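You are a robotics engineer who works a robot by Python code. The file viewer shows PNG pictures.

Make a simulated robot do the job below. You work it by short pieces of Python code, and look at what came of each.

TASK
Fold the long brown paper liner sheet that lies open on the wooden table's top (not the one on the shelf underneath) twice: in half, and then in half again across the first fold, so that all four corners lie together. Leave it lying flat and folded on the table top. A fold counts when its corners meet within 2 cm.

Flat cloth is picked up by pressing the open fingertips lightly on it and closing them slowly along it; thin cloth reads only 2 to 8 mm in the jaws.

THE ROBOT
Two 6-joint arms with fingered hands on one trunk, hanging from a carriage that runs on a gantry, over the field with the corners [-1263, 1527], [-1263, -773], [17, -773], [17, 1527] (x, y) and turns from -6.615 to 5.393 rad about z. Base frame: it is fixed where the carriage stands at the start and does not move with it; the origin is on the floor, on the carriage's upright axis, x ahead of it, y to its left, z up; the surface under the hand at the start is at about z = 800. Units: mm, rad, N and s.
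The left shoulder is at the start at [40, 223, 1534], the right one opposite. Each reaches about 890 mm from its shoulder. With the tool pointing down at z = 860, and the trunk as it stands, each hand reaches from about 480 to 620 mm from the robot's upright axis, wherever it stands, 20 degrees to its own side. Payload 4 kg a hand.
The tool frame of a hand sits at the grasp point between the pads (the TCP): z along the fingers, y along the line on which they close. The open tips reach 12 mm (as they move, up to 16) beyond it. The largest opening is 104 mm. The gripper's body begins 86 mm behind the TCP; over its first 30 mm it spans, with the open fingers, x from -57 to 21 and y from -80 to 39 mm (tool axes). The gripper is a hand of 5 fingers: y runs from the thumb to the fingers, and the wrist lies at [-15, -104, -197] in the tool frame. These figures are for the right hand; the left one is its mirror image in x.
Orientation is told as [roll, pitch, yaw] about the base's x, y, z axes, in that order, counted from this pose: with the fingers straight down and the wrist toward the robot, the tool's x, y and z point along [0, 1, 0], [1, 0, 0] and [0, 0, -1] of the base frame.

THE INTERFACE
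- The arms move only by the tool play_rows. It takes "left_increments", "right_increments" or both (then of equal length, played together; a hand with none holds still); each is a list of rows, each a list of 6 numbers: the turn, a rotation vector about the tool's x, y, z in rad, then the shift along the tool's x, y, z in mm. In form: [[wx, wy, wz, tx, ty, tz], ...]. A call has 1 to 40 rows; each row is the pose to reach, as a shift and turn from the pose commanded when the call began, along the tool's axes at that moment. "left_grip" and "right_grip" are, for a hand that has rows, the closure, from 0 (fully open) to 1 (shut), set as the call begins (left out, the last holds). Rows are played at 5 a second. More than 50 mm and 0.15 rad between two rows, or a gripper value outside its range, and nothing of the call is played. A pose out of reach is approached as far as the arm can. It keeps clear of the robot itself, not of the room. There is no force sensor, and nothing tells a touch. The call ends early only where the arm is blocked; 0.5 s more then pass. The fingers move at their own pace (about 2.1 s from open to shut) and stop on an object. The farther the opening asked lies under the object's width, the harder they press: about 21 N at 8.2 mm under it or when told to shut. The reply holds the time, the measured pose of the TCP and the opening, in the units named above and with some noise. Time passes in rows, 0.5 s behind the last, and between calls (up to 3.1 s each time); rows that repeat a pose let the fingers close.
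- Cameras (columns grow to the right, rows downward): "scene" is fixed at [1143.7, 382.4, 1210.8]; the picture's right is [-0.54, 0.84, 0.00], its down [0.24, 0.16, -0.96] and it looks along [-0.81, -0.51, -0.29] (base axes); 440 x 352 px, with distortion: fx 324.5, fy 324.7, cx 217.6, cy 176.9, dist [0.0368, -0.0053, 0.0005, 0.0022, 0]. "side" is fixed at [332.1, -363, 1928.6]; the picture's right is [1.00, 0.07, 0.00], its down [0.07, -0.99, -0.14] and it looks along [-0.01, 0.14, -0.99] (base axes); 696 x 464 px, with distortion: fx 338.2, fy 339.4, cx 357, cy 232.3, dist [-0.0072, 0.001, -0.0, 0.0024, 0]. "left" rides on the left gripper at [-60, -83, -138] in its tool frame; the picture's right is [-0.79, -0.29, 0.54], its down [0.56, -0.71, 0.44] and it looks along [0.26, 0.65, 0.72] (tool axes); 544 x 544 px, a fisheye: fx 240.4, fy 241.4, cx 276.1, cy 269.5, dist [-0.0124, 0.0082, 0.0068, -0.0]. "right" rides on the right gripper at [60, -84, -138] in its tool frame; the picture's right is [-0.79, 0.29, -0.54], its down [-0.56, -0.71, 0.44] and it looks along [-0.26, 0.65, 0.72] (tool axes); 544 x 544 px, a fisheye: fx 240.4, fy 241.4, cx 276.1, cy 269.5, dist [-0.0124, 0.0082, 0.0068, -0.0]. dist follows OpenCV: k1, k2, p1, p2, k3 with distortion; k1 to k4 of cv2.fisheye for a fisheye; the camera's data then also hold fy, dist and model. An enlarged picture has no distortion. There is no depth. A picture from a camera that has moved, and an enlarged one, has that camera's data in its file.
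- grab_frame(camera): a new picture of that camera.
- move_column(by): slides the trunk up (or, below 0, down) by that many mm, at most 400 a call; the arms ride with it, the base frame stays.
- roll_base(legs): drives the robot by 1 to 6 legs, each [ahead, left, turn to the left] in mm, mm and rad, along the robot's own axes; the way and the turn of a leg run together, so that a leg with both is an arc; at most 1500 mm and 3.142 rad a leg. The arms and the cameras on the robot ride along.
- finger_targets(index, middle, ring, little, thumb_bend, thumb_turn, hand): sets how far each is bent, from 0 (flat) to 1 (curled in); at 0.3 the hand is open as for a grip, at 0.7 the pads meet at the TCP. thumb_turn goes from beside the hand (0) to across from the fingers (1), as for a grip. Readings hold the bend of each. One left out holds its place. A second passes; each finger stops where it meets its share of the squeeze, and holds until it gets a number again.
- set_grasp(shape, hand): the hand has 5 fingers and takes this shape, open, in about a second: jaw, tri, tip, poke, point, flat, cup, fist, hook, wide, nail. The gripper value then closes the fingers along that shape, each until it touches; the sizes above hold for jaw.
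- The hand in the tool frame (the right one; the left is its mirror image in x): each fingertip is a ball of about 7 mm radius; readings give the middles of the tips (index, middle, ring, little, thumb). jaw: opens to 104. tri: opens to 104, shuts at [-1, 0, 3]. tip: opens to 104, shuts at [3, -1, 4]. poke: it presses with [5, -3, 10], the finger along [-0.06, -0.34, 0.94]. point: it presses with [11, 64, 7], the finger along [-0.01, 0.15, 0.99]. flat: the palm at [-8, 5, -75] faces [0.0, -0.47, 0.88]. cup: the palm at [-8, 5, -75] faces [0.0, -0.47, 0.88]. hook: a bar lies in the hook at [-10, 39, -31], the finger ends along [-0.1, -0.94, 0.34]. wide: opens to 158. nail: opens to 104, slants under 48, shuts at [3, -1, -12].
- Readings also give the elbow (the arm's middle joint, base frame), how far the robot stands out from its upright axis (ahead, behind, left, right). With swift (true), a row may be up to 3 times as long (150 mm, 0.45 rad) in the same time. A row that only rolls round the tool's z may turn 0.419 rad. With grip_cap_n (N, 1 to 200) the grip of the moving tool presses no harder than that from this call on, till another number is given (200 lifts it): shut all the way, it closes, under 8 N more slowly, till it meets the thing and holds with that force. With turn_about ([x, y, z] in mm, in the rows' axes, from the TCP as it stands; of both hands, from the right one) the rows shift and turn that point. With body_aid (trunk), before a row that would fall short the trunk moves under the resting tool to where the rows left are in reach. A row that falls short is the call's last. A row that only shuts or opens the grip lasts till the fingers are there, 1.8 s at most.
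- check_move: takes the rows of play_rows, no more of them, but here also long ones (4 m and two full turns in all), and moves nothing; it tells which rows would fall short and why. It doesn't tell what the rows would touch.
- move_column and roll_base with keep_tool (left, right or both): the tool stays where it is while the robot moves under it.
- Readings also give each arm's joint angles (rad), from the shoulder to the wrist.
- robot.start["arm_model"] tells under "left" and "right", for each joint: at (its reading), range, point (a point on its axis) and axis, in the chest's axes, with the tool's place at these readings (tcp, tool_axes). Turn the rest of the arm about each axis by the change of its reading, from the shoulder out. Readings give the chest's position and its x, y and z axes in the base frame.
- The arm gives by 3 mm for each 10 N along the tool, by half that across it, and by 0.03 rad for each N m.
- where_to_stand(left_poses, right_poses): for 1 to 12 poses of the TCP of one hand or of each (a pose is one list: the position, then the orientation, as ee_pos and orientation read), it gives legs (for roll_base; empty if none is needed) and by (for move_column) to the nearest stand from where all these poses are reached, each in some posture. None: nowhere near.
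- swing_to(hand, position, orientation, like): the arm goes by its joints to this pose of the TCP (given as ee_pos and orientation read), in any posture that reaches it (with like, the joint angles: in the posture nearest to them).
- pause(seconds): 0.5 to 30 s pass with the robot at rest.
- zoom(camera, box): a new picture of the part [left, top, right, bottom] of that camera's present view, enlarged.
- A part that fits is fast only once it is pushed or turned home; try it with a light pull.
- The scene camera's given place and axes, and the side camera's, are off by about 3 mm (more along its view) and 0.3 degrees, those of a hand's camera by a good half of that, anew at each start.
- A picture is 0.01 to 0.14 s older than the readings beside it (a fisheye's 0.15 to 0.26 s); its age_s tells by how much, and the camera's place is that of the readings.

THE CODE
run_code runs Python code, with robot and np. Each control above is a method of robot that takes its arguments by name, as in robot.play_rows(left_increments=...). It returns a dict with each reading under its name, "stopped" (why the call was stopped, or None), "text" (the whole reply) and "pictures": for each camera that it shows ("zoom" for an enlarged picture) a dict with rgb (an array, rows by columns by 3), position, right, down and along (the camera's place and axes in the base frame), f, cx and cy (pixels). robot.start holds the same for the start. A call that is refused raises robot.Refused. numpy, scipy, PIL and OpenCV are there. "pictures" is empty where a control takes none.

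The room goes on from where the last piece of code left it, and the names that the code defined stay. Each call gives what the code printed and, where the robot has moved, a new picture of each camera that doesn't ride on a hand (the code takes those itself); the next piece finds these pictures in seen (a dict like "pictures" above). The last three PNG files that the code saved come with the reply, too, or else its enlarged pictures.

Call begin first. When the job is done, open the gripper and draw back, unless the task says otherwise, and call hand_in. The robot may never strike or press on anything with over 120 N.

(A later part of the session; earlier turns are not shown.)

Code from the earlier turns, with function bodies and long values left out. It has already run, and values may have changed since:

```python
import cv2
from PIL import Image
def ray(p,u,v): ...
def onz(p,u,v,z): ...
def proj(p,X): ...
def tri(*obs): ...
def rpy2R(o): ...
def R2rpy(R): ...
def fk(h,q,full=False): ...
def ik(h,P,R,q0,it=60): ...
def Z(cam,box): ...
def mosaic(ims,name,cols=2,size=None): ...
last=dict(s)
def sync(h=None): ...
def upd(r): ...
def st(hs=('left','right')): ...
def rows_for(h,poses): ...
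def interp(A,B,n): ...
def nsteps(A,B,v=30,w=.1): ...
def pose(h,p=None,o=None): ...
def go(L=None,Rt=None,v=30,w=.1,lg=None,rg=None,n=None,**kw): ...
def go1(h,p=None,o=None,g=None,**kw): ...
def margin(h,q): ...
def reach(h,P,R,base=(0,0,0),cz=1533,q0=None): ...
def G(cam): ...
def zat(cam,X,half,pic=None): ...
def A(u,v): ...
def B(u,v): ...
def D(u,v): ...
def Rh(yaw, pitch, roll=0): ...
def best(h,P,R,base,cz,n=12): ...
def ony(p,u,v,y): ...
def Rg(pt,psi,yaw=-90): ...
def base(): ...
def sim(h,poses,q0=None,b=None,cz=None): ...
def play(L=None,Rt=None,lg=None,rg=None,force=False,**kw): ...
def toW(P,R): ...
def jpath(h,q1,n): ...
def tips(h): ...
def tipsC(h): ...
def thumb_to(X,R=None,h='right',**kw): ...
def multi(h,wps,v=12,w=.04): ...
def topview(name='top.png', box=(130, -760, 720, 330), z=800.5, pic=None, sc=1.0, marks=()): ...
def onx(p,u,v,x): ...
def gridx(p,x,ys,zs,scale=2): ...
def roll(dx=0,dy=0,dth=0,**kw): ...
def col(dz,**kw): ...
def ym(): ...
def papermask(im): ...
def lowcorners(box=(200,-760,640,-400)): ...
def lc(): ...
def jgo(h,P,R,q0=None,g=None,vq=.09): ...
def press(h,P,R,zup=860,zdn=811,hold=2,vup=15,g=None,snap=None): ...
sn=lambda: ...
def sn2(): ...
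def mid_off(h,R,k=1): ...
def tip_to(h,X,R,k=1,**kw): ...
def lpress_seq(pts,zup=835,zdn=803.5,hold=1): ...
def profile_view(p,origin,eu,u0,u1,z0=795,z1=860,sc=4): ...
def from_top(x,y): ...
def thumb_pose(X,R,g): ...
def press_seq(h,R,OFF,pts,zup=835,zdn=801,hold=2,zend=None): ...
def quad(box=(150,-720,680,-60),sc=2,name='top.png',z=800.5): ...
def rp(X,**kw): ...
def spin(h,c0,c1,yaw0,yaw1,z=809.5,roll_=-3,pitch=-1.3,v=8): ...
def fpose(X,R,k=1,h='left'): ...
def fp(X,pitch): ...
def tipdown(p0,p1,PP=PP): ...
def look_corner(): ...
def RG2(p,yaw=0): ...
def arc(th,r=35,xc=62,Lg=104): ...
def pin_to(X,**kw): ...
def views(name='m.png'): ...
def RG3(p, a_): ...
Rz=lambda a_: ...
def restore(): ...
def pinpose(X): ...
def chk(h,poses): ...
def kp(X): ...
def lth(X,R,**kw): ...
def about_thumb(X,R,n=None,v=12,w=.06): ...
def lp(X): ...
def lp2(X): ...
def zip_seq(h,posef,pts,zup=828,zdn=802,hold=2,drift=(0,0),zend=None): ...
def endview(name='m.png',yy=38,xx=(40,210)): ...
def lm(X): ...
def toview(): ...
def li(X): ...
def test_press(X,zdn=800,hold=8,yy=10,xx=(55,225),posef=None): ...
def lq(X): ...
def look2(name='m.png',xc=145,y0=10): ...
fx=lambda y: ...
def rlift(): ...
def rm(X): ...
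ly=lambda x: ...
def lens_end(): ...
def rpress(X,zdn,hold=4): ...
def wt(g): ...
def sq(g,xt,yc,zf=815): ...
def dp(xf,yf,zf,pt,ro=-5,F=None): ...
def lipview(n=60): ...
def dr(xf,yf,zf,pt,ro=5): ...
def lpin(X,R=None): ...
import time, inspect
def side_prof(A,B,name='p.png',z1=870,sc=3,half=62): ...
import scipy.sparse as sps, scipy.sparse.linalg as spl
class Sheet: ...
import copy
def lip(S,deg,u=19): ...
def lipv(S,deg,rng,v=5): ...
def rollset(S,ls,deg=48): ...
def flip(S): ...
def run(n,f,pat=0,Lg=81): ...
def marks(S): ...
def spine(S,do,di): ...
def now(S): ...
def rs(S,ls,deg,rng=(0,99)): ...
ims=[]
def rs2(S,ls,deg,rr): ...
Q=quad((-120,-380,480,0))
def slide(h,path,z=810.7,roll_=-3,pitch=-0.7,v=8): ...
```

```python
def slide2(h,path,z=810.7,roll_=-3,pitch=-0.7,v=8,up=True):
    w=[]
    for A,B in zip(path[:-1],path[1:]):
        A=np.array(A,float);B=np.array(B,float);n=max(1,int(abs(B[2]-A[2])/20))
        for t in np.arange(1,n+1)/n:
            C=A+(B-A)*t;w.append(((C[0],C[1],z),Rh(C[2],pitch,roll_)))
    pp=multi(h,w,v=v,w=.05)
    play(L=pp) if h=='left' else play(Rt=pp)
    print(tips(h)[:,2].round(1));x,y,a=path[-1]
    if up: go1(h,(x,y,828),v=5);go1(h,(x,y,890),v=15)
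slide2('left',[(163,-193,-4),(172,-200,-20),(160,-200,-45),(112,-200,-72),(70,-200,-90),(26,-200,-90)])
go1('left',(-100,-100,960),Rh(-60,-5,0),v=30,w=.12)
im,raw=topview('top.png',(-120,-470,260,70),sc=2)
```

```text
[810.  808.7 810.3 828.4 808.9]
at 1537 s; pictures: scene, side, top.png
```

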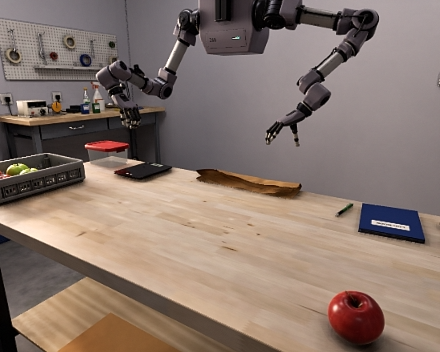

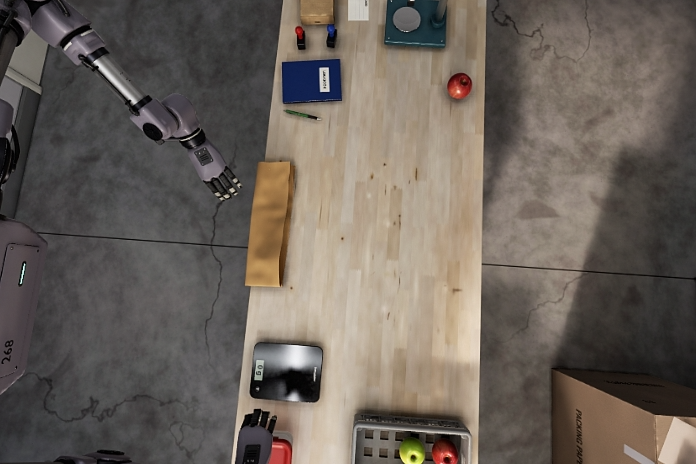

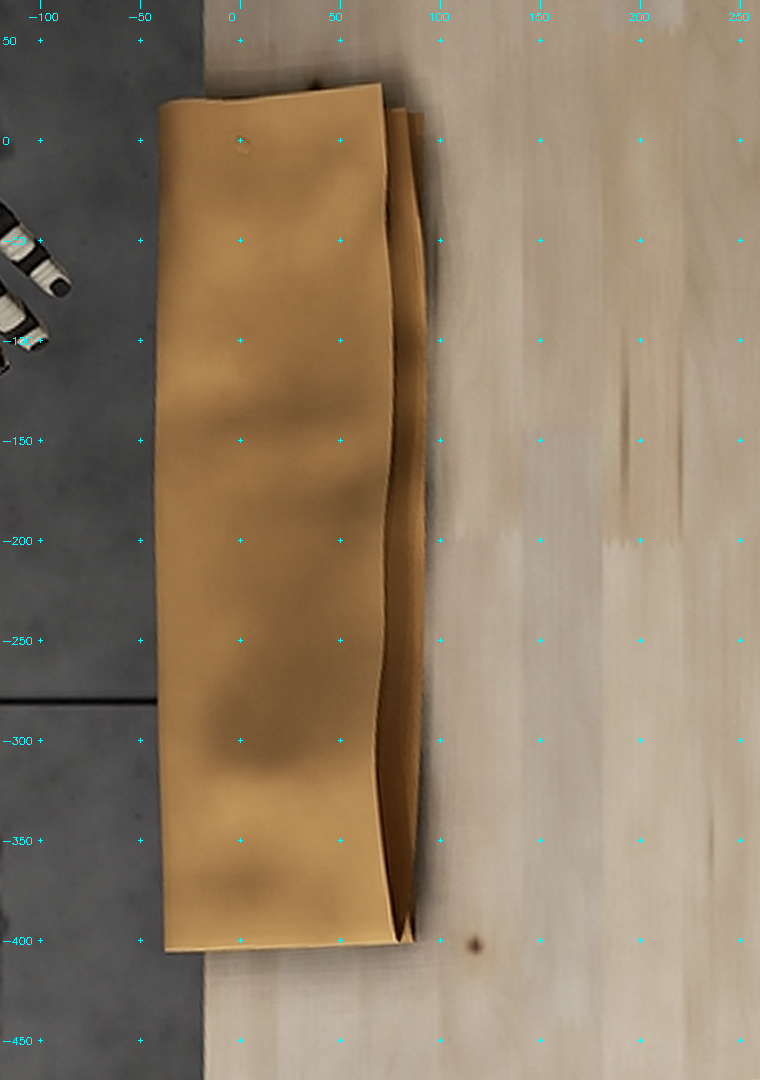

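```python
BAR=np.array([(i/4,j/4,1-(i+j)/4) for i in range(5) for j in range(5-i)])
class Sheet2(Sheet):
    balls=[];anch=None
    def find(S,X):
        Sheet.find(S,X);S.bc=[];Cn=X[S.F].mean(1)
        for c,r,ls in S.balls:
            f=np.nonzero((np.linalg.norm(Cn-c,axis=1)<r+22)&np.isin(S.FL,ls))[0]
            if len(f): S.bc.append((c,r,np.repeat(f,len(BAR)),np.tile(BAR,(len(f),1))))
    def res(S,X,grad=False):
        o=Sheet.res(S,X,grad);rs=[];rows=[];cols=[];vals=[];n=0
        for c,r,f,B in S.bc:
            V=S.F[f];d=(X[V]*B[:,:,None]).sum(1)-c;l=np.linalg.norm(d,axis=1);m=l<r
            if not m.any(): continue
            w=.5;rs.append(w*(l[m]-r));k=m.sum()
            if grad: rows.append(np.repeat(np.arange(n,n+k),9));cols.append((V[m][:,:,None]*3+np.arange(3)).ravel());vals.append((w*B[m][:,:,None]*(d[m]/l[m,None])[:,None]).ravel())
            n+=k
        if S.anch is not None:
            v,P=S.anch;w=.3;rs.append(w*(X[v,:2]-P).ravel());k=2*len(v)
            if grad: rows.append(np.arange(n,n+k));cols.append((v[:,None]*3+np.arange(2)).ravel());vals.append(np.full(k,w))
            n+=k
        if not n: return o
        r=np.concatenate(rs)
        if not grad: return o+.5*r@r
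        return o[0]+.5*r@r,np.r_[o[1],r],sps.vstack([o[2],sps.csr_matrix((np.concatenate(vals),(np.concatenate(rows),np.concatenate(cols))),shape=(n,X.size))])
    def plast(S):
        S.find(S.X);S.res(S.X);S.th0+=S.dth-np.clip(S.dth,-S.ey,S.ey)
    def changes(S,ref,thr=4):
        d=np.degrees(S.th0-ref);out={}
        for k in np.nonzero(abs(d)>thr)[0]:
            a,b=S.H[k,:2];l=[l for l in range(4) if S.H[k,2] in S.LV[l] and a in S.LV[l] and b in S.LV[l]][0]
            key=(l,'v%d'%S.v[a] if S.v[a]==S.v[b] else 'u%d'%S.u[a] if S.u[a]==S.u[b] else 'diag')
            out.setdefault(key,[]).append((float((S.u[a]+S.u[b])/2) if key[1][0]!='u' else float((S.v[a]+S.v[b])/2),int(d[k]*S.ls[l])))
        for k in sorted(out): print(k,sorted(out[k]))
def station(S,u,yP,yG,gw=(-21,0,21),ang=29,insert=True):
    x=-u*S.a;v=np.array([q for l in (0,1) for q in S.LV[l] if S.v[q]==2 and abs(S.u[q]-u)<=1.01]);S.anch=(v,S.X[v,:2].copy())
    y0=S.X[[q for q in S.LV[0] if S.v[q]==2 and S.u[q]==round(u)][0],1]-2*S.b
    P=lambda y,lift=0:[(np.array([x+dx,y0+y+k*10*np.cos(np.radians(ang)),8+lift+k*10*np.sin(np.radians(ang))]),7+min(k,4)*.5,(1,2)) for dx in(-21,0,21) for k in range(11)]
    # open the flap about the spine, put the fingers in, let it settle
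    X=S.X;up=(S.J>6);a=np.radians(50);Y=X[up,1]-y0-4;Zz=X[up,2]-3;X[up,1]=y0+4+Y*np.cos(a)-Zz*np.sin(a);X[up,2]=3+Y*np.sin(a)+Zz*np.cos(a)
    S.balls=P(yP);S.solve(25)
    for gy,gz in [(11,-6),(11,-1),(11,4),(11,9),(11,13),(13,15),((13+yG)/2,15),(yG,15)]:
        S.balls=P(yP)+[(np.array([x+dx,y0+gy-2,gz]),7,(0,)) for dx in gw];S.solve(12);S.plast()
    S.mid=S.X.copy();S.balls=P(yP);S.solve(10);S.balls=[];S.solve(25)
t0=time.time()
S=Sheet2(0,79);now(S);S.solve(60);S.rep('start');ref=S.th0.copy()
station(S,14,35,18);S.changes(ref);S.rep('after');print(time.time()-t0)
im=np.full((400,900,3),255,np.uint8)
for k,u in enumerate((14,11)):
  for l,c in enumerate([(0,0,0),(0,0,255),(0,160,0),(255,0,0)]):
    v=S.LV[l][S.u[S.LV[l]]==u];e=S.mid[v[np.argsort(S.v[v])]];cv2.polylines(im,[np.int32(np.c_[e[:,1]*3+20+450*k,380-e[:,2]*3])],False,c,1,cv2.LINE_AA)
Image.fromarray(im).save('s.png')
```

```text
start E 13.72 corner z [-0.  1. 15. 35.] D3 39 Dxy 19 zmax 56 p95 40 mean 11.3 lens-end gap 43
after E 13.72 corner z [-0.  1. 24. 42.] D3 47 Dxy 22 zmax 63 p95 46 mean 13.0 lens-end gap 53
19.585589170455933
at 1537 s; pictures: s.png
```

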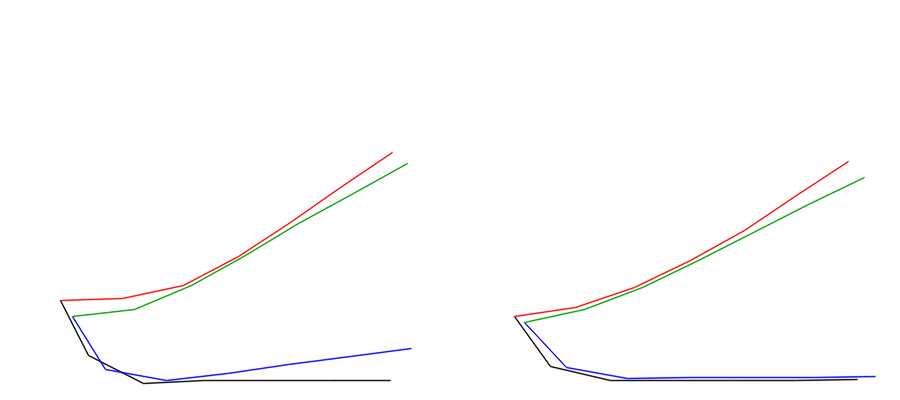

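```python
class Sheet3(Sheet2):
    def find(S,X):
        Sheet2.find(S,X);S.bc=S.bc+S.bc+S.bc+S.bc if False else S.bc
def res3(S,X,grad=False):
    o=Sheet.res(S,X,grad);rs=[];rows=[];cols=[];vals=[];n=0
    if S.bc:
        c,r,V,B=S.bc;d=(X[V]*B[:,:,None]).sum(1)-c;l=np.linalg.norm(d,axis=1);m=l<r;w=1.2;k=m.sum()
        rs.append(w*(l[m]-r[m]))
        if grad: rows.append(np.repeat(np.arange(k),9));cols.append((V[m][:,:,None]*3+np.arange(3)).ravel());vals.append((w*B[m][:,:,None]*(d[m]/l[m,None])[:,None]).ravel())
        n+=k
    if S.anch is not None:
        v,P=S.anch;w=.3;rs.append(w*(X[v,:2]-P).ravel());k=2*len(v)
        if grad: rows.append(np.arange(n,n+k));cols.append((v[:,None]*3+np.arange(2)).ravel());vals.append(np.full(k,w))
        n+=k
    if not n: return o
    r=np.concatenate(rs)
    if not grad: return o+.5*r@r
    return o[0]+.5*r@r,np.r_[o[1],r],sps.vstack([o[2],sps.csr_matrix((np.concatenate(vals),(np.concatenate(rows),np.concatenate(cols))),shape=(n,X.size))])
def find3(S,X):
    Sheet2.find(S,X)
    if S.bc:
        c=np.concatenate([np.tile(b[0],(len(b[2]),1)) for b in S.bc]);r=np.concatenate([np.full(len(b[2]),float(b[1])) for b in S.bc]);V=S.F[np.concatenate([b[2] for b in S.bc])];B=np.concatenate([b[3] for b in S.bc])
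        m=np.linalg.norm((X[V]*B[:,:,None]).sum(1)-c,axis=1)<r+9;S.bc=(c[m],r[m],V[m],B[m])
Sheet3.res=res3;Sheet3.find=find3
def station(S,u,yP,yG,gw=(-21,0,21),ang=29,zG=15):
    x=-u*S.a;v=np.array([q for l in (0,1) for q in S.LV[l] if S.v[q]==2 and abs(S.u[q]-u)<=1.01]);S.anch=(v,S.X[v,:2].copy())
    y0=S.X[[q for q in S.LV[0] if S.v[q]==2 and S.u[q]==round(u)][0],1]-2*S.b
    P=lambda y,lift=0:[(np.array([x+dx,y0+y+k*10*np.cos(np.radians(ang)),7.6+lift+k*10*np.sin(np.radians(ang))]),7+min(k,4)*.5,(1,2)) for dx in(-21,0,21) for k in range(11)]
    X=S.X;up=(S.J>6);a=np.radians(50);Y=X[up,1]-y0-4;Zz=X[up,2]-3;X[up,1]=y0+4+Y*np.cos(a)-Zz*np.sin(a);X[up,2]=3+Y*np.sin(a)+Zz*np.cos(a)
    S.balls=P(yP,2);S.solve(20);S.balls=P(yP);S.solve(10)
    for gy,gz in [(9,-5),(9,-1),(9,3),(9,7),(9,11),(10,zG)]+[(g,zG) for g in np.arange(12,yG+.1,2)]:
        S.balls=P(yP)+[(np.array([x+dx,y0+gy,gz]),7,(0,)) for dx in gw];S.solve(15);S.plast()
    S.mid=S.X.copy();S.mb=S.balls;S.balls=P(yP);S.solve(10);S.balls=[];S.solve(25)
def secs(S,us):
    im=np.full((300,450*len(us),3),255,np.uint8)
    for k,u in enumerate(us):
        for l,c in enumerate([(0,0,0),(0,0,255),(0,160,0),(255,0,0)]):
            v=S.LV[l][S.u[S.LV[l]]==u];e=S.mid[v[np.argsort(S.v[v])]];cv2.polylines(im,[np.int32(np.c_[e[:,1]*3+40+450*k,280-e[:,2]*3])],False,c,1,cv2.LINE_AA)
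        for c,r,_ in S.mb:
            if abs(c[0]+u*S.a)<5: cv2.circle(im,(int(c[1]*3+40+450*k),int(280-c[2]*3)),int(r*3),(150,150,150),1)
    return im
t0=time.time();S0=Sheet3(0,79);now(S0);S0.solve(60);ref=S0.th0.copy();ims=[]
for yP,yG in [(30,18),(35,20)]:
    S=copy.deepcopy(S0);station(S,14,yP,yG);print(yP,yG);S.changes(ref);S.rep('after');print(time.time()-t0);ims.append(secs(S,(14,12,10)))
Image.fromarray(np.vstack(ims)).save('s.png')
```

```text
30 18
(0, 'v1') [(10.5, -7), (11.5, -16), (12.5, -23), (13.5, -26), (14.5, -26), (15.5, -25), (16.5, -20), (17.5, -14), (18.5, -7)]
(1, 'v1') [(10.5, -12), (11.5, -21), (12.5, -30), (13.5, -34), (14.5, -33), (15.5, -28), (16.5, -23), (17.5, -17), (18.5, -9)]
after E 13.62 corner z [-0.  1. 17. 43.] D3 45 Dxy 17 zmax 57 p95 41 mean 11.9 lens-end gap 46
24.216729640960693
35 20
(0, 'v1') [(11.5, -7), (12.5, -13), (13.5, -18), (14.5, -20), (15.5, -20), (16.5, -18), (17.5, -14), (18.5, -9), (19.5, -4)]
(1, 'v1') [(11.5, -10), (12.5, -18), (13.5, -21), (14.5, -22), (15.5, -19), (16.5, -17), (17.5, -12), (18.5, -7)]
after E 13.58 corner z [-0.  1. 26. 49.] D3 52 Dxy 21 zmax 64 p95 47 mean 13.5 lens-end gap 54
45.544238567352295
at 1537 s; pictures: s.png
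```

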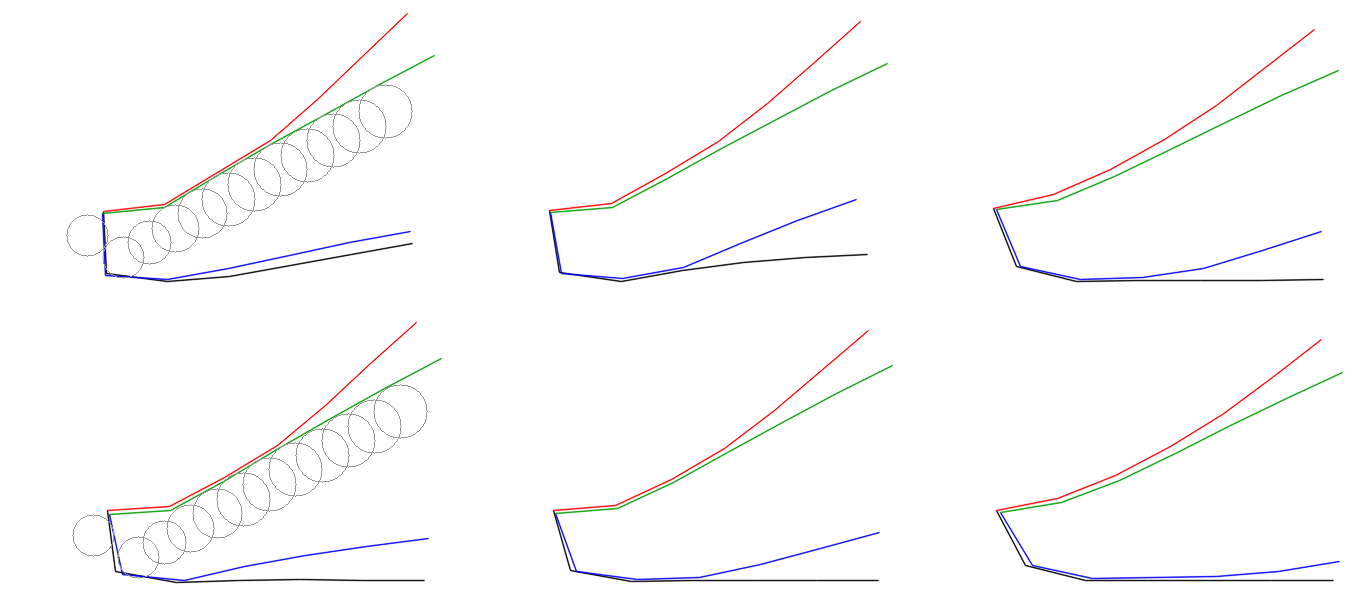

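```python
go1('left',(80,-260,1010),Rh(-89,-10,0),v=30,w=.12)
roll(0,0,np.pi/2-base()[0][2]);print(base())
b,_=base();dx,dy=-18-b[0],-560-b[1]
roll(dy*np.sin(b[2])+dx*np.cos(b[2]),-dx*np.sin(b[2])+dy*np.cos(b[2]),0);print(base())
upd(robot.set_grasp(shape='flat',hand='right'));upd(robot.set_grasp(shape='flat',hand='left'));sync();st()
print(last['right_fingertips'],last['right_bend']);print(last['left_fingertips'],last['left_bend'])
```

```text
((-301.6, -446.7, 1.568), 1466.6)
((-14.3, -564.1, 1.568), 1468.1)
left [-198.5 -179.6 1009.5] [ 0.004 -0.172  0.004] w 0.3 err [0. 0. 0.] q [0.026, 0.232, 0.0, 1.96, 1.087, -1.768, -1.206]
right [ 304.2 -173.2 1006.6] [ 0.089  0.125 -3.072] w 0.0 err [0. 0. 0.] q [0.141, 0.419, 0.0, 1.817, 1.012, -1.937, -1.295]
[[15.5, 96.6, -24.7], [-9.9, 105.8, -18.8], [-34.8, 98.6, -24.0], [-58.6, 75.1, -36.8], [39.7, 55.9, -47.0]] [0.0, 0.0, 0.0, 0.0, 0.71, 0.0]
[[-14.9, 94.4, -21.2], [10.0, 103.1, -16.1], [34.5, 94.7, -21.3], [58.3, 71.5, -31.8], [-46.2, 52.9, -46.3]] [0.01, 0.02, 0.02, 0.06, 0.34, 0.04]
at 1548 s; pictures: scene, side
```

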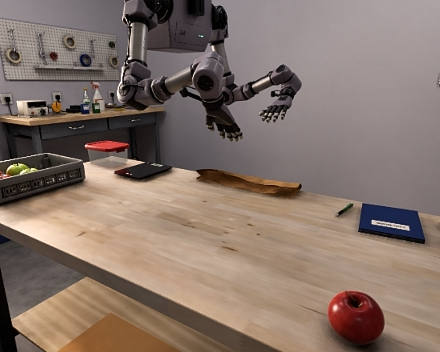

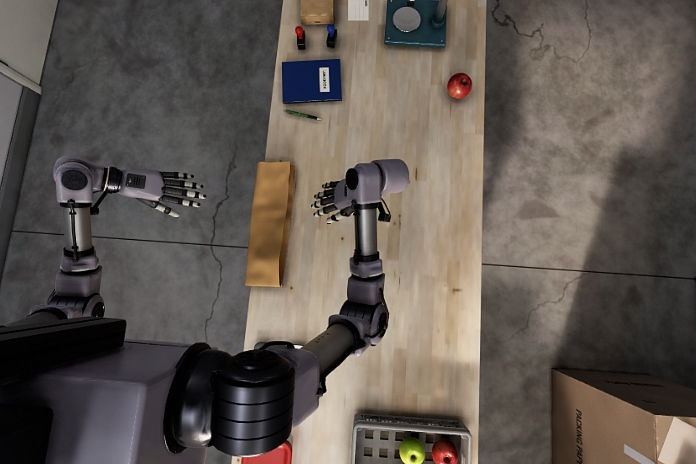

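```python
upd(robot.finger_targets(index=.035,middle=0,ring=.03,little=0,thumb_bend=0,thumb_turn=0,hand='right'))
upd(robot.finger_targets(index=0,middle=0,ring=0,little=0,thumb_bend=0,thumb_turn=0,hand='left'));upd(robot.pause(seconds=1.5));sync()
FP=np.array(last['right_fingertips']);FG=np.array(last['left_fingertips']);print(FP,FG)
def station(S,u,yP,yG,ang=29,zG=18,gx=0):
    x=-u*S.a;v=np.array([q for l in (0,1) for q in S.LV[l] if S.v[q]==2 and abs(S.u[q]-u)<=1.01]);S.anch=(v,S.X[v,:2].copy())
    y0=S.X[[q for q in S.LV[0] if S.v[q]==2 and S.u[q]==round(u)][0],1]-2*S.b
    P=lambda y,lift=0:[(np.array([x+dx,y0+y+dy+k*10*np.cos(np.radians(ang)),7.6+lift+k*10*np.sin(np.radians(ang))]),7+min(k,4)*.5,(1,2)) for dx,dy in((-25,12),(0,0),(25,11)) for k in range(11)]
    X=S.X;up=(S.J>6);a=np.radians(50);Y=X[up,1]-y0-4;Zz=X[up,2]-3;X[up,1]=y0+4+Y*np.cos(a)-Zz*np.sin(a);X[up,2]=3+Y*np.sin(a)+Zz*np.cos(a)
    S.balls=P(yP,2);S.solve(20);S.balls=P(yP);S.solve(10)
    for gy,gz in [(9,-5),(9,-1),(9,3),(9,7),(9,11),(9,15),(10,zG)]+[(g,zG) for g in np.arange(12,yG+.1,2)]:
        S.balls=P(yP)+[(np.array([x+dx+gx,y0+gy+dy,gz]),7,(0,)) for dx,dy in((-25,-9),(0,0),(25,-9))];S.solve(15);S.plast()
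    S.mid=S.X.copy();S.mb=S.balls;S.balls=P(yP);S.solve(10);S.balls=[];S.solve(25)
ims=[]
for yP,yG in [(30,18),(34,22)]:
    S=copy.deepcopy(S0);station(S,14.3,yP,yG);print(yP,yG);S.changes(ref);S.rep('after');ims.append(secs(S,(14,12,10)))
Image.fromarray(np.vstack(ims)).save('s.png')
```

```text
[[ 15.   95.8 -23.4]
 [ -9.9 105.8 -18.8]
 [-34.6  93.9 -20.1]
 [-58.6  75.1 -36.8]
 [106.1 -45.2 -88.3]] [[ -15.5   95.4  -23.8]
 [  10.3  106.   -20.4]
 [  35.5   98.   -24.6]
 [  58.9   74.1  -33.9]
 [-107.3  -16.   -73.4]]
30 18
(0, 'v1') [(11.5, -6), (12.5, -12), (13.5, -15), (14.5, -17), (15.5, -14), (16.5, -10), (17.5, -4)]
(1, 'v1') [(10.5, -4), (11.5, -12), (12.5, -19), (13.5, -24), (14.5, -22), (15.5, -20), (16.5, -15), (17.5, -9)]
after E 13.70 corner z [-0.  1. 23. 47.] D3 50 Dxy 21 zmax 62 p95 45 mean 13.0 lens-end gap 52
34 22
(0, 'v1') [(11.5, -7), (12.5, -13), (13.5, -15), (14.5, -17), (15.5, -14), (16.5, -10), (17.5, -4)]
(1, 'v1') [(10.5, -5), (11.5, -13), (12.5, -20), (13.5, -25), (14.5, -23), (15.5, -21), (16.5, -15), (17.5, -9)]
after E 13.77 corner z [-0.  1. 24. 48.] D3 51 Dxy 21 zmax 62 p95 45 mean 13.1 lens-end gap 52
at 1552 s; pictures: scene, side, s.png
```

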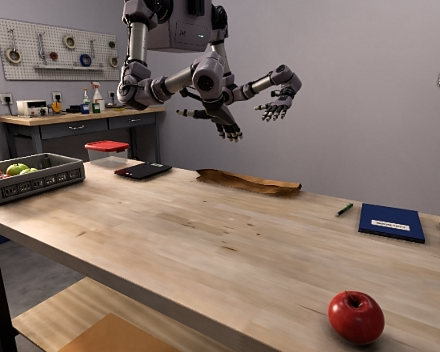

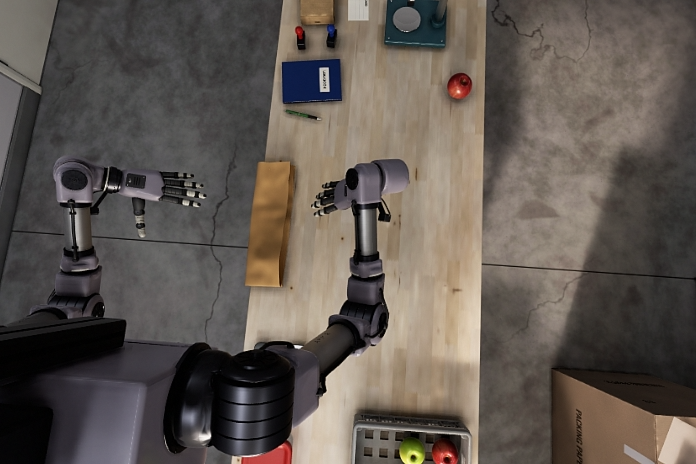

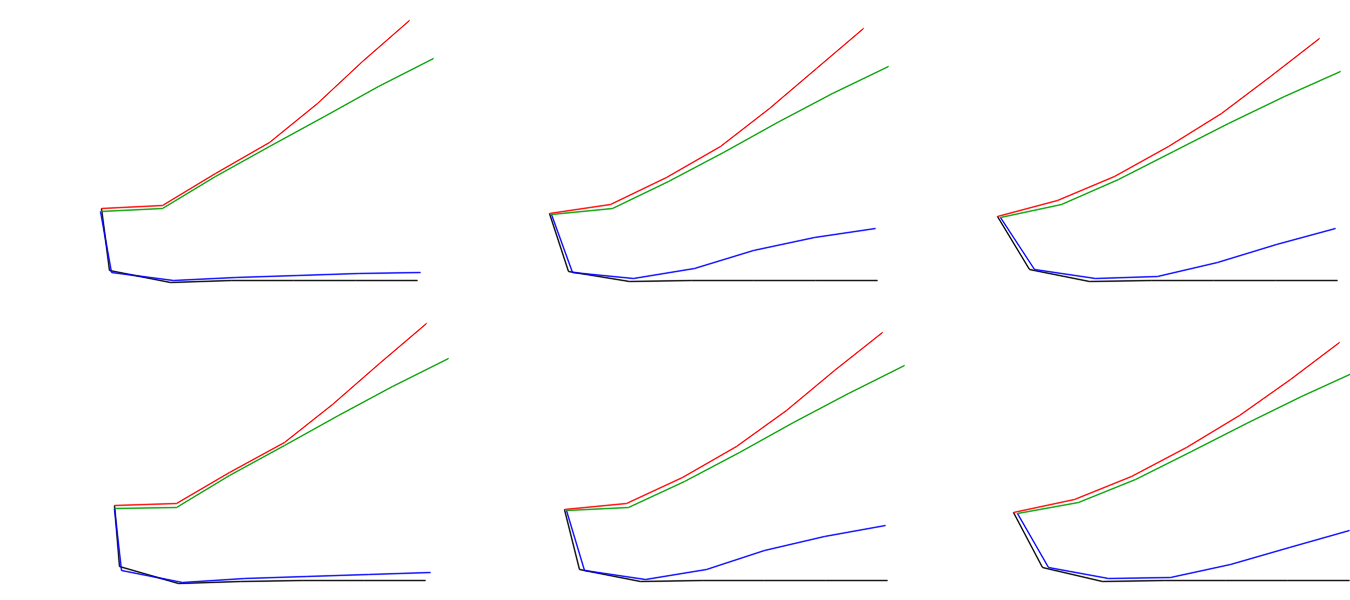

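```python
upd(robot.finger_targets(index=.075,hand='right'));upd(robot.pause(seconds=1));sync()
FP=np.array(last['right_fingertips']);FG=np.array(last['left_fingertips']);print(FP,FG[1],FG[4])
def Pp(x,y,z,pt=0,yaw=180): R=Rh(yaw,pt,0);return (np.array([x,y,z])-R@FP[1],R)
def Gp(x,y,z,pt=-30,yaw=0): R=Rh(yaw,pt,0);return (np.array([x,y,z])-R@FG[1],R)
for cz in (1330,1380):
  for d in (350,420,500):
    for nm,h,po in (('P','right',Pp(-10,0,809)),('Pout','right',Pp(110,0,815)),('G','left',Gp(-30,0,790)),('G','left',Gp(-18,0,820))):
        q,e=reach(h,*po,(-14,-d,np.pi/2),cz,last[h+'_joint angles']);print(cz,d,nm,q.round(2),round(e,4))
```

```text
[[ 14.9  89.5 -16.6]
 [ -9.9 105.8 -18.8]
 [-34.6  93.9 -20.1]
 [-58.6  75.1 -36.8]
 [108.4 -43.1 -87.5]] [ 10.3 106.  -20.4] [-107.4  -46.4  -89.6]
1330 350 P [-0.08 -0.21  0.    1.86  0.45 -1.77 -1.5 ] 0.0
1330 350 Pout [-0.1   0.23  0.    1.9   0.88 -1.7  -1.38] 0.0
1330 350 G [ 0.    0.09  0.    1.36  1.27 -1.51 -1.77] 0.0
1330 350 G [-0.04  0.07  0.    1.51  1.24 -1.54 -1.66] 0.0004
1330 420 P [ 0.12 -0.17  0.    1.64  0.49 -1.73 -1.47] 0.0
1330 420 Pout [ 0.11  0.18  0.    1.67  0.84 -1.72 -1.43] 0.0
1330 420 G [ 0.24  0.08  0.    1.06  1.25 -1.5  -1.83] 0.0001
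1330 420 G [ 0.18  0.06  0.    1.25  1.23 -1.53 -1.71] 0.0
1330 500 P [ 0.36 -0.13  0.    1.31  0.52 -1.64 -1.48] 0.0
1330 500 Pout [ 0.37  0.14  0.    1.32  0.78 -1.69 -1.52] 0.0004
1330 500 G [ 0.65  0.06  0.    0.4   1.24 -1.43 -2.07] 0.0632
1330 500 G [ 0.53  0.05  0.    0.72  1.22 -1.48 -1.88] 0.0003
1380 350 P [-0.08 -0.18  0.    1.7   0.47 -1.62 -1.56] 0.0
1380 350 Pout [-0.09  0.19  0.    1.72  0.83 -1.61 -1.51] 0.0
1380 350 G [ 0.11  0.08  0.    1.05  1.27 -1.45 -1.97] 0.0002
1380 350 G [ 0.04  0.06  0.    1.25  1.24 -1.48 -1.84] 0.0
1380 420 P [ 0.13 -0.15  0.    1.47  0.5  -1.58 -1.54] 0.0
1380 420 Pout [ 0.13  0.15  0.    1.49  0.8  -1.62 -1.55] 0.0001
1380 420 G [ 0.52  0.07  0.    0.39  1.28 -1.39 -2.21] 0.0009
1380 420 G [ 0.29  0.05  0.    0.92  1.24 -1.46 -1.92] 0.0006
1380 500 P [ 0.4  -0.12  0.    1.1   0.54 -1.49 -1.57] 0.0001
1380 500 Pout [ 0.41  0.12  0.    1.1   0.76 -1.56 -1.65] 0.0
1380 500 G [ 0.68  0.06  0.    0.25  1.25 -1.37 -2.19] 0.1721
1380 500 G [ 0.77  0.04  0.    0.12  1.25 -1.35 -2.22] 0.0878
at 1554 s; pictures: scene, side
```

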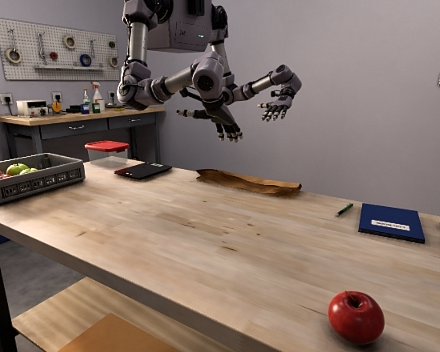

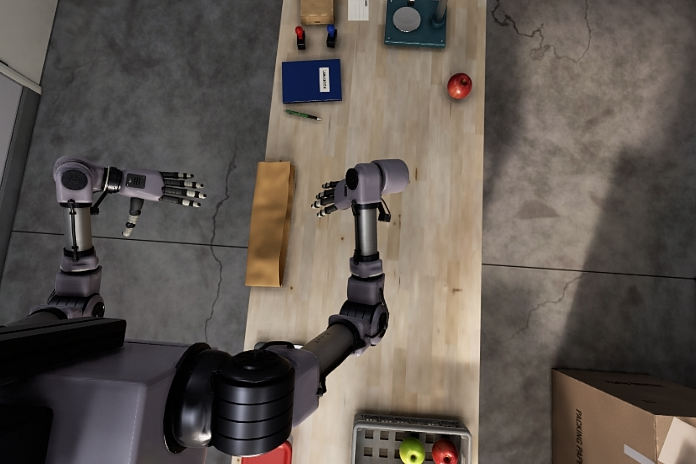

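```python
upd(robot.finger_targets(index=.04,hand='right'))
col(-125);roll(150,36,0);print(base())
FP=np.array(last['right_fingertips']);print(FP)
for ro in(-3,0,3): print(ro,((FP-FP[1])@Rh(180,0,ro).T)[:4].round(1).tolist())
go1('right',*Pp(130,28,850),v=25,w=.08);go1('left',*Gp(-110,-20,830),v=25,w=.08);st()
print(tips('right').round(1),tips('left').round(1))
ps=G('scene');mosaic([zat('scene',(60,-30,820),45,ps),G('right'),G('left'),zat('side',(50,-30,820),70)],'m.png',2,700)
```

```text
((-52.1, -411.6, 1.57), 1343.1)
[[ 14.8  94.9 -22. ]
 [ -9.4 106.2 -19.7]
 [-34.6  93.9 -20.1]
 [-58.6  75.1 -36.8]
 [106.9 -43.7 -88.6]]
-3 [[11.3, -24.3, 1.0], [0.0, 0.0, 0.0], [12.3, 25.1, 1.7], [31.1, 48.2, 19.7]]
0 [[11.3, -24.2, 2.3], [0.0, 0.0, 0.0], [12.3, 25.2, 0.4], [31.1, 49.2, 17.1]]
3 [[11.3, -24.0, 3.6], [0.0, 0.0, 0.0], [12.3, 25.2, -0.9], [31.1, 50.0, 14.5]]
left [-193.5  -28.3  760.1] [ 0.005 -0.523 -0.004] w 166.1 err [-1.9  2.   0.8] q [0.105, 0.19, 0.0, 1.316, 1.361, -1.552, -1.726]
right [236.1  19.5 830.1] [-1.000e-03  3.000e-03 -3.139e+00] w 164.5 err [-0.1  0.9 -0.2] q [0.19, 0.328, 0.0, 1.592, 0.986, -1.737, -1.44]
[[141.2   4.4 851.8]
 [129.8  28.6 849.5]
 [142.1  53.8 850. ]
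 [160.7  77.9 866.7]
 [279.8 -87.7 918.7]] [[-122.8  -44.2  828.3]
 [-111.8  -18.4  830.8]
 [-119.8    6.4  829.9]
 [-146.5   31.7  827.8]
 [-278.6 -135.8  814.1]]
at 1562 s; pictures: scene, side, m.png
```

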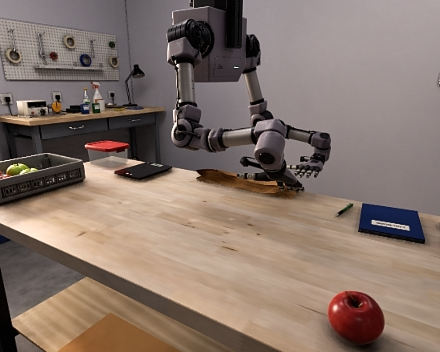

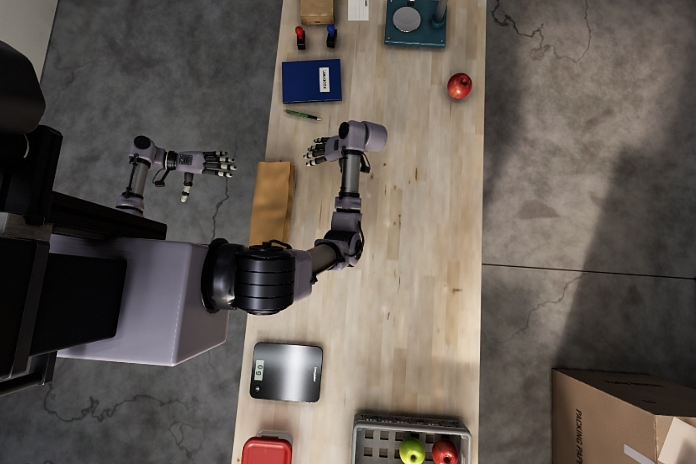

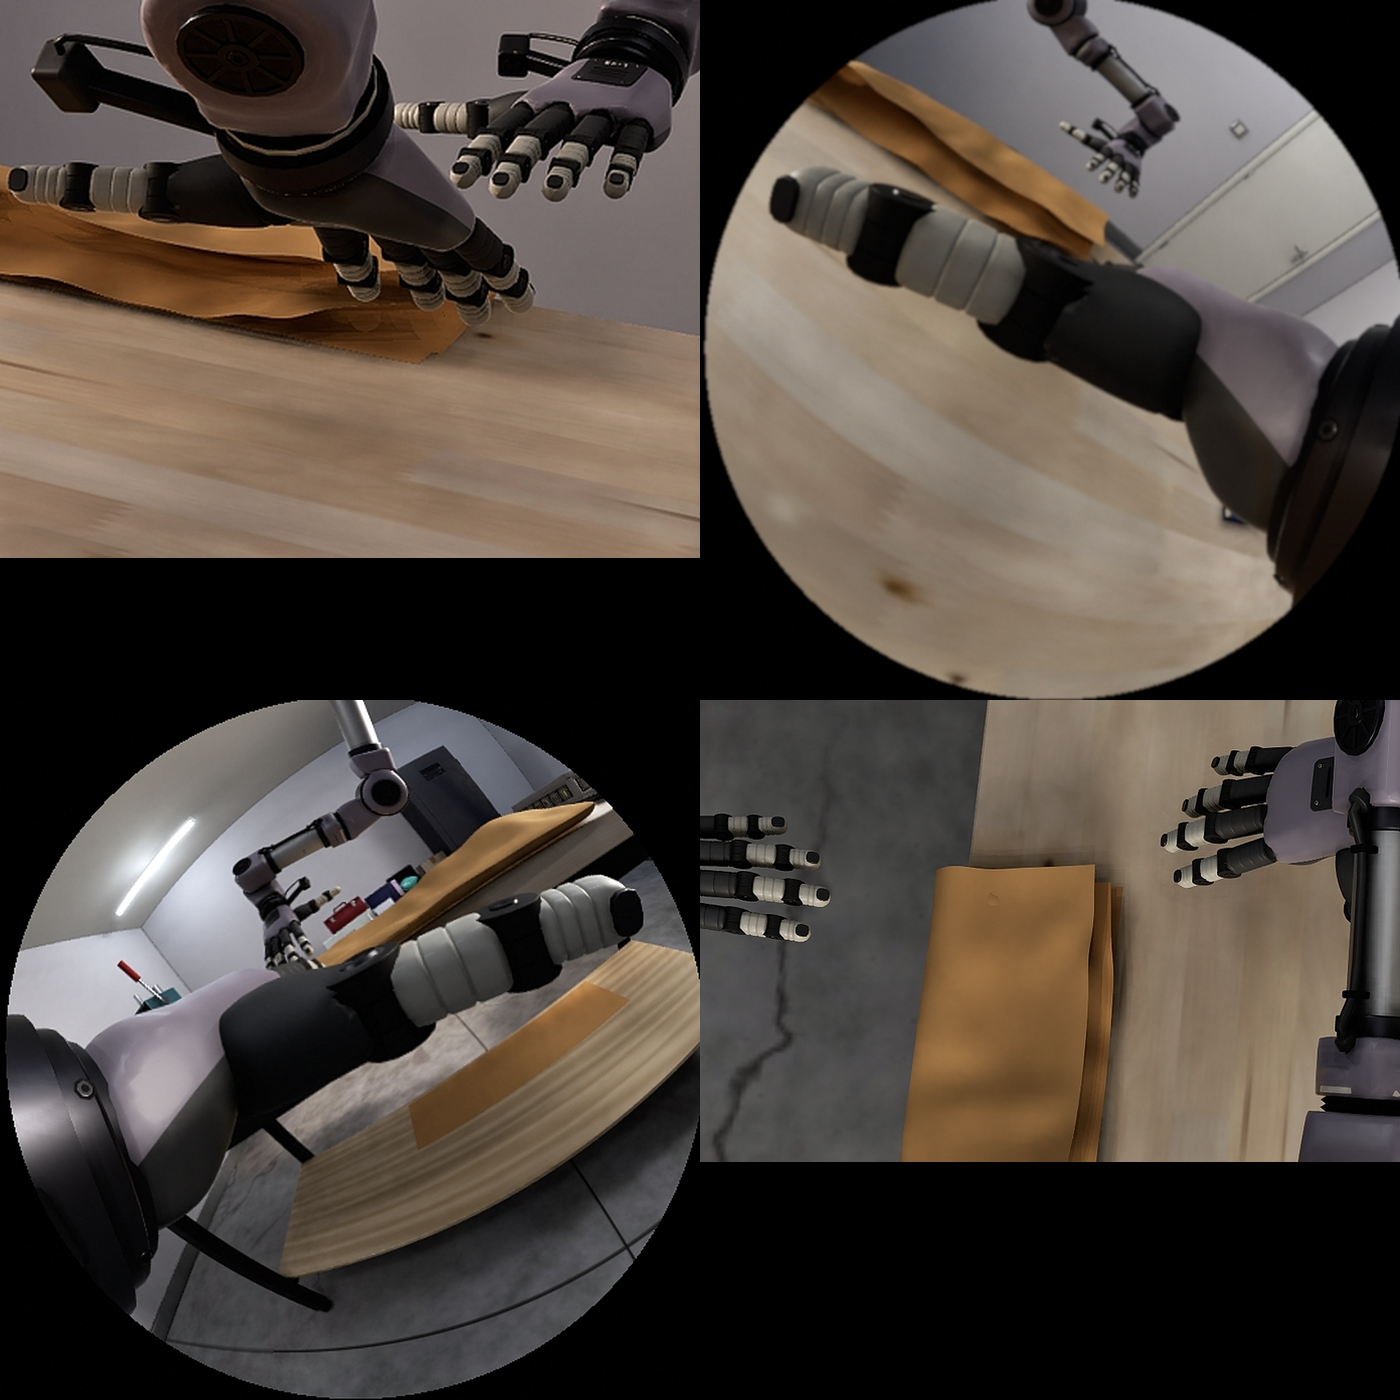

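```python
upd(robot.finger_targets(index=.3,middle=.3,ring=.3,little=.3,thumb_bend=.3,thumb_turn=1,hand='left'));upd(robot.pause(seconds=1.5));sync()
FW=np.array(last['left_fingertips']);print(FW)
def Wp(x,y,z,pt=-20): R=Rh(0,pt,0);return (np.array([x,y,z])-R@FW[1],R)
def Pp(x,y,z,pt=0,yaw=180,ro=-2): R=Rh(yaw,pt,ro);return (np.array([x,y,z])-R@FP[1],R)
go1('left',*Wp(-75,-35,792),v=15);go1('left',*Wp(-49,-35,792),v=6)
go1('right',*Pp(100,26,830),v=12);go1('right',*Pp(92,26,811.5),v=5);st()
print(tips('right').round(1),tips('left').round(1))
def look(X,name='m.png',h=(32,55,60)):
    mosaic([zat('scene',X,h[0],ps),zat('side',X,h[1]),zat('left',X,h[2]+30),zat('right',X,h[2]+30)],name,2,700)
look((40,-15,820))
```

```text
[[-13.1  77.   -6.4]
 [  9.2  64.8   4.2]
 [ 30.9  58.5   0.5]
 [ 54.9  57.  -19.6]
 [-83.7 -51.  -32.5]]
left [-111.3  -45.4  772.5] [-0.002 -0.352 -0.005] w 103.2 err [ 0.  -1.2 -1.3] q [0.007, -0.084, 0.0, 1.578, 0.915, -1.585, -1.559]
right [198.4  16.1 792.7] [-0.032 -0.004 -3.141] w 165.3 err [ 0.2 -1.2  1.2] q [0.159, 0.213, 0.0, 1.545, 0.864, -1.656, -1.515]
[[ 1.036e+02  5.000e-01  8.146e+02]
 [ 9.230e+01  2.480e+01  8.131e+02]
 [ 1.046e+02  5.000e+01  8.143e+02]
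 [ 1.234e+02  7.340e+01  8.317e+02]
 [ 2.440e+02 -9.330e+01  8.783e+02]] [[ -55.6  -56.7  790.7]
 [ -54.   -35.7  788.4]
 [ -56.   -14.8  792.1]
 [ -66.7    9.5  808.4]
 [-167.5  -45.   749.5]]
at 1571 s; pictures: scene, side, m.png
```

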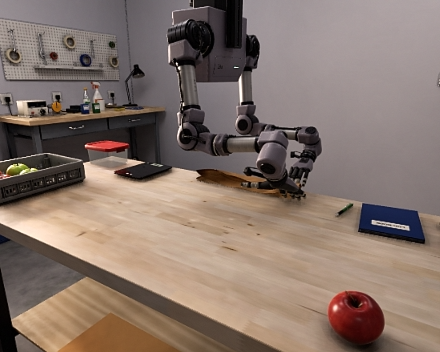

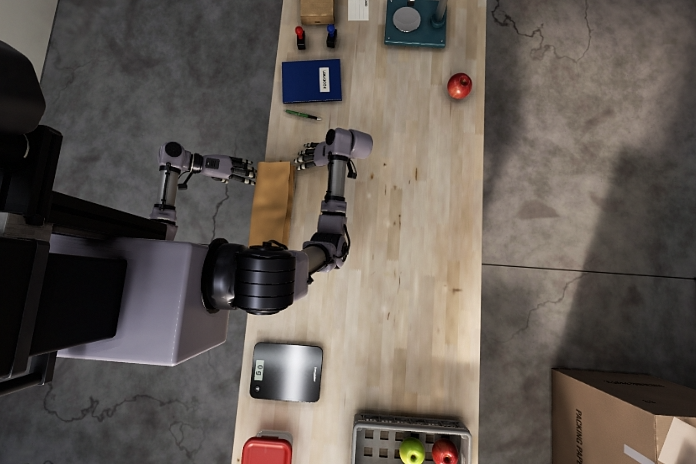

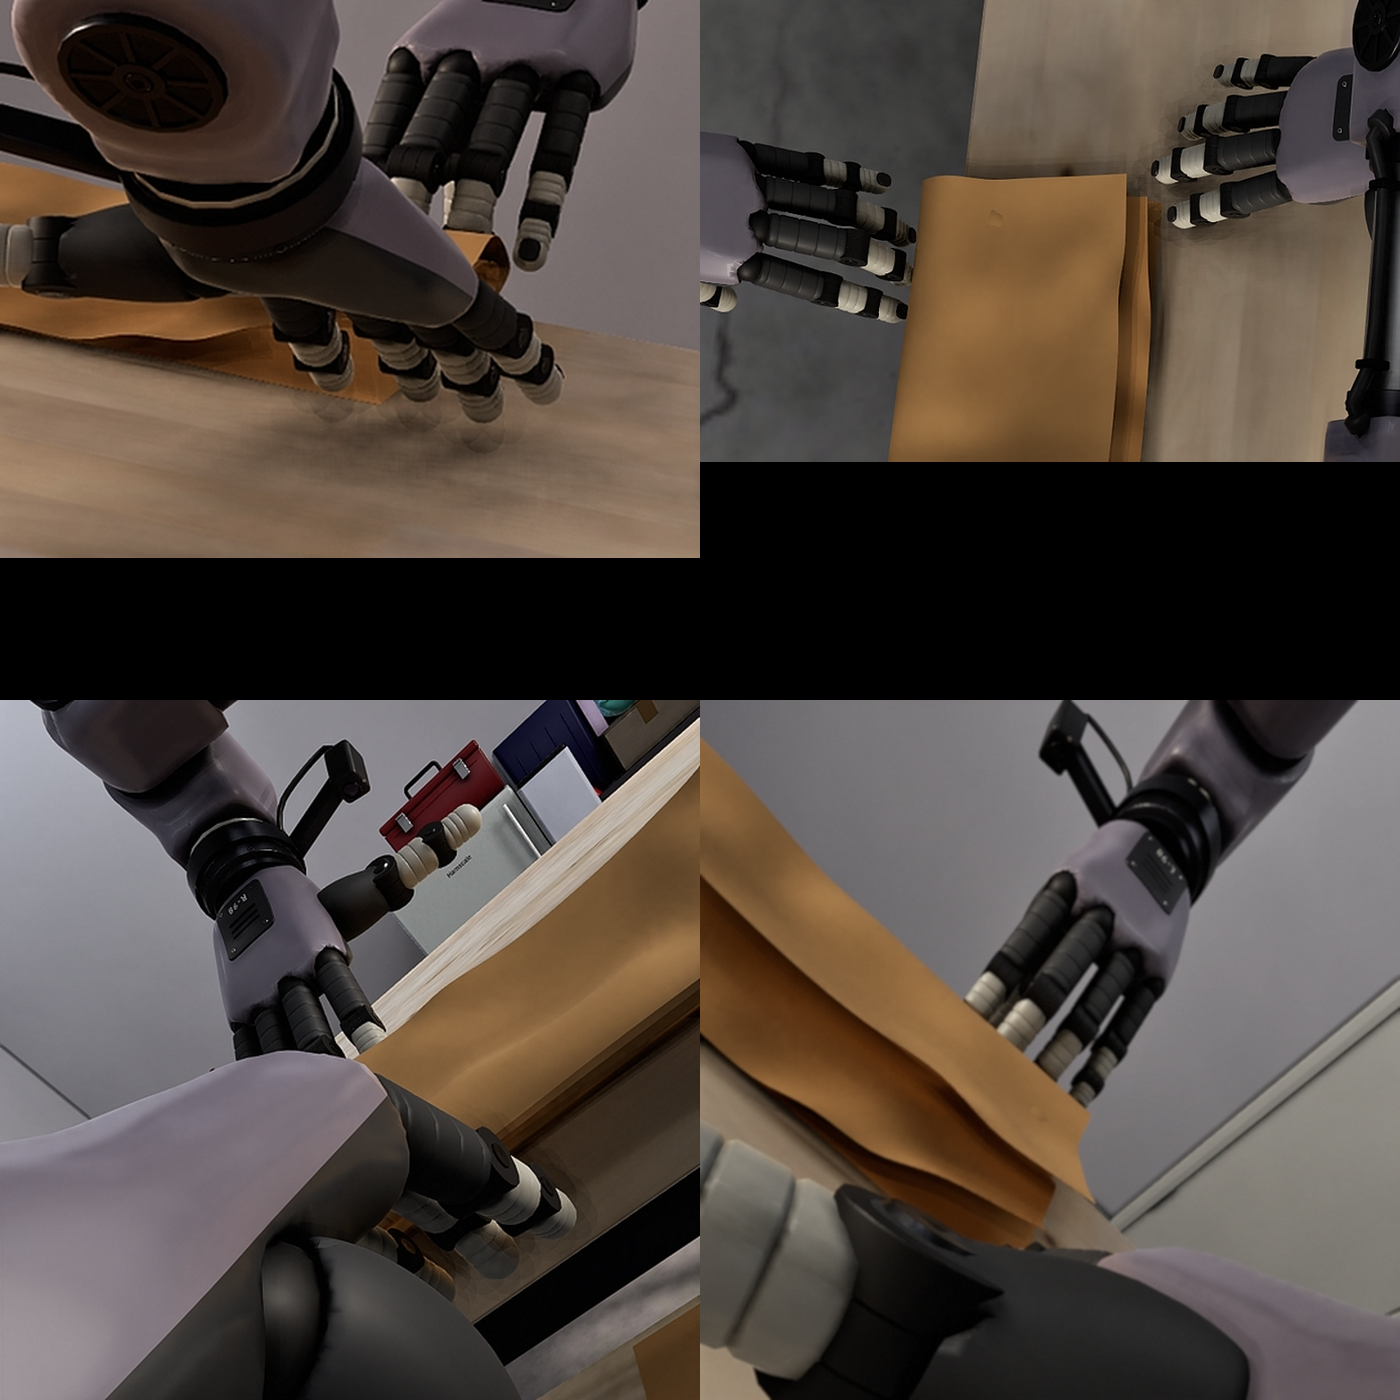

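```python
sync();FW=np.array(last['left_fingertips']);print(FW[1])
np.set_printoptions(suppress=True)
go1('left',*Wp(-47,-35,792),v=4)
go1('right',*Pp(92,25,810),v=3);go1('right',*Pp(52,25,810),v=5)
print(tips('right').round(1),tips('left').round(1))
look((40,-15,820))
```

```text
[10.  59.2  4.8]
[[ 61.9   0.3 811. ]
 [ 50.7  24.5 809.5]
 [ 63.   49.7 810.9]
 [ 81.8  73.  828.5]
 [201.7 -94.1 875.2]] [[ -46.4  -55.6  794.5]
 [ -45.   -34.6  792.3]
 [ -47.2  -13.7  796. ]
 [ -58.1   10.5  812.3]
 [-158.5  -45.1  753.6]]
at 1574 s; pictures: scene, side, m.png
```

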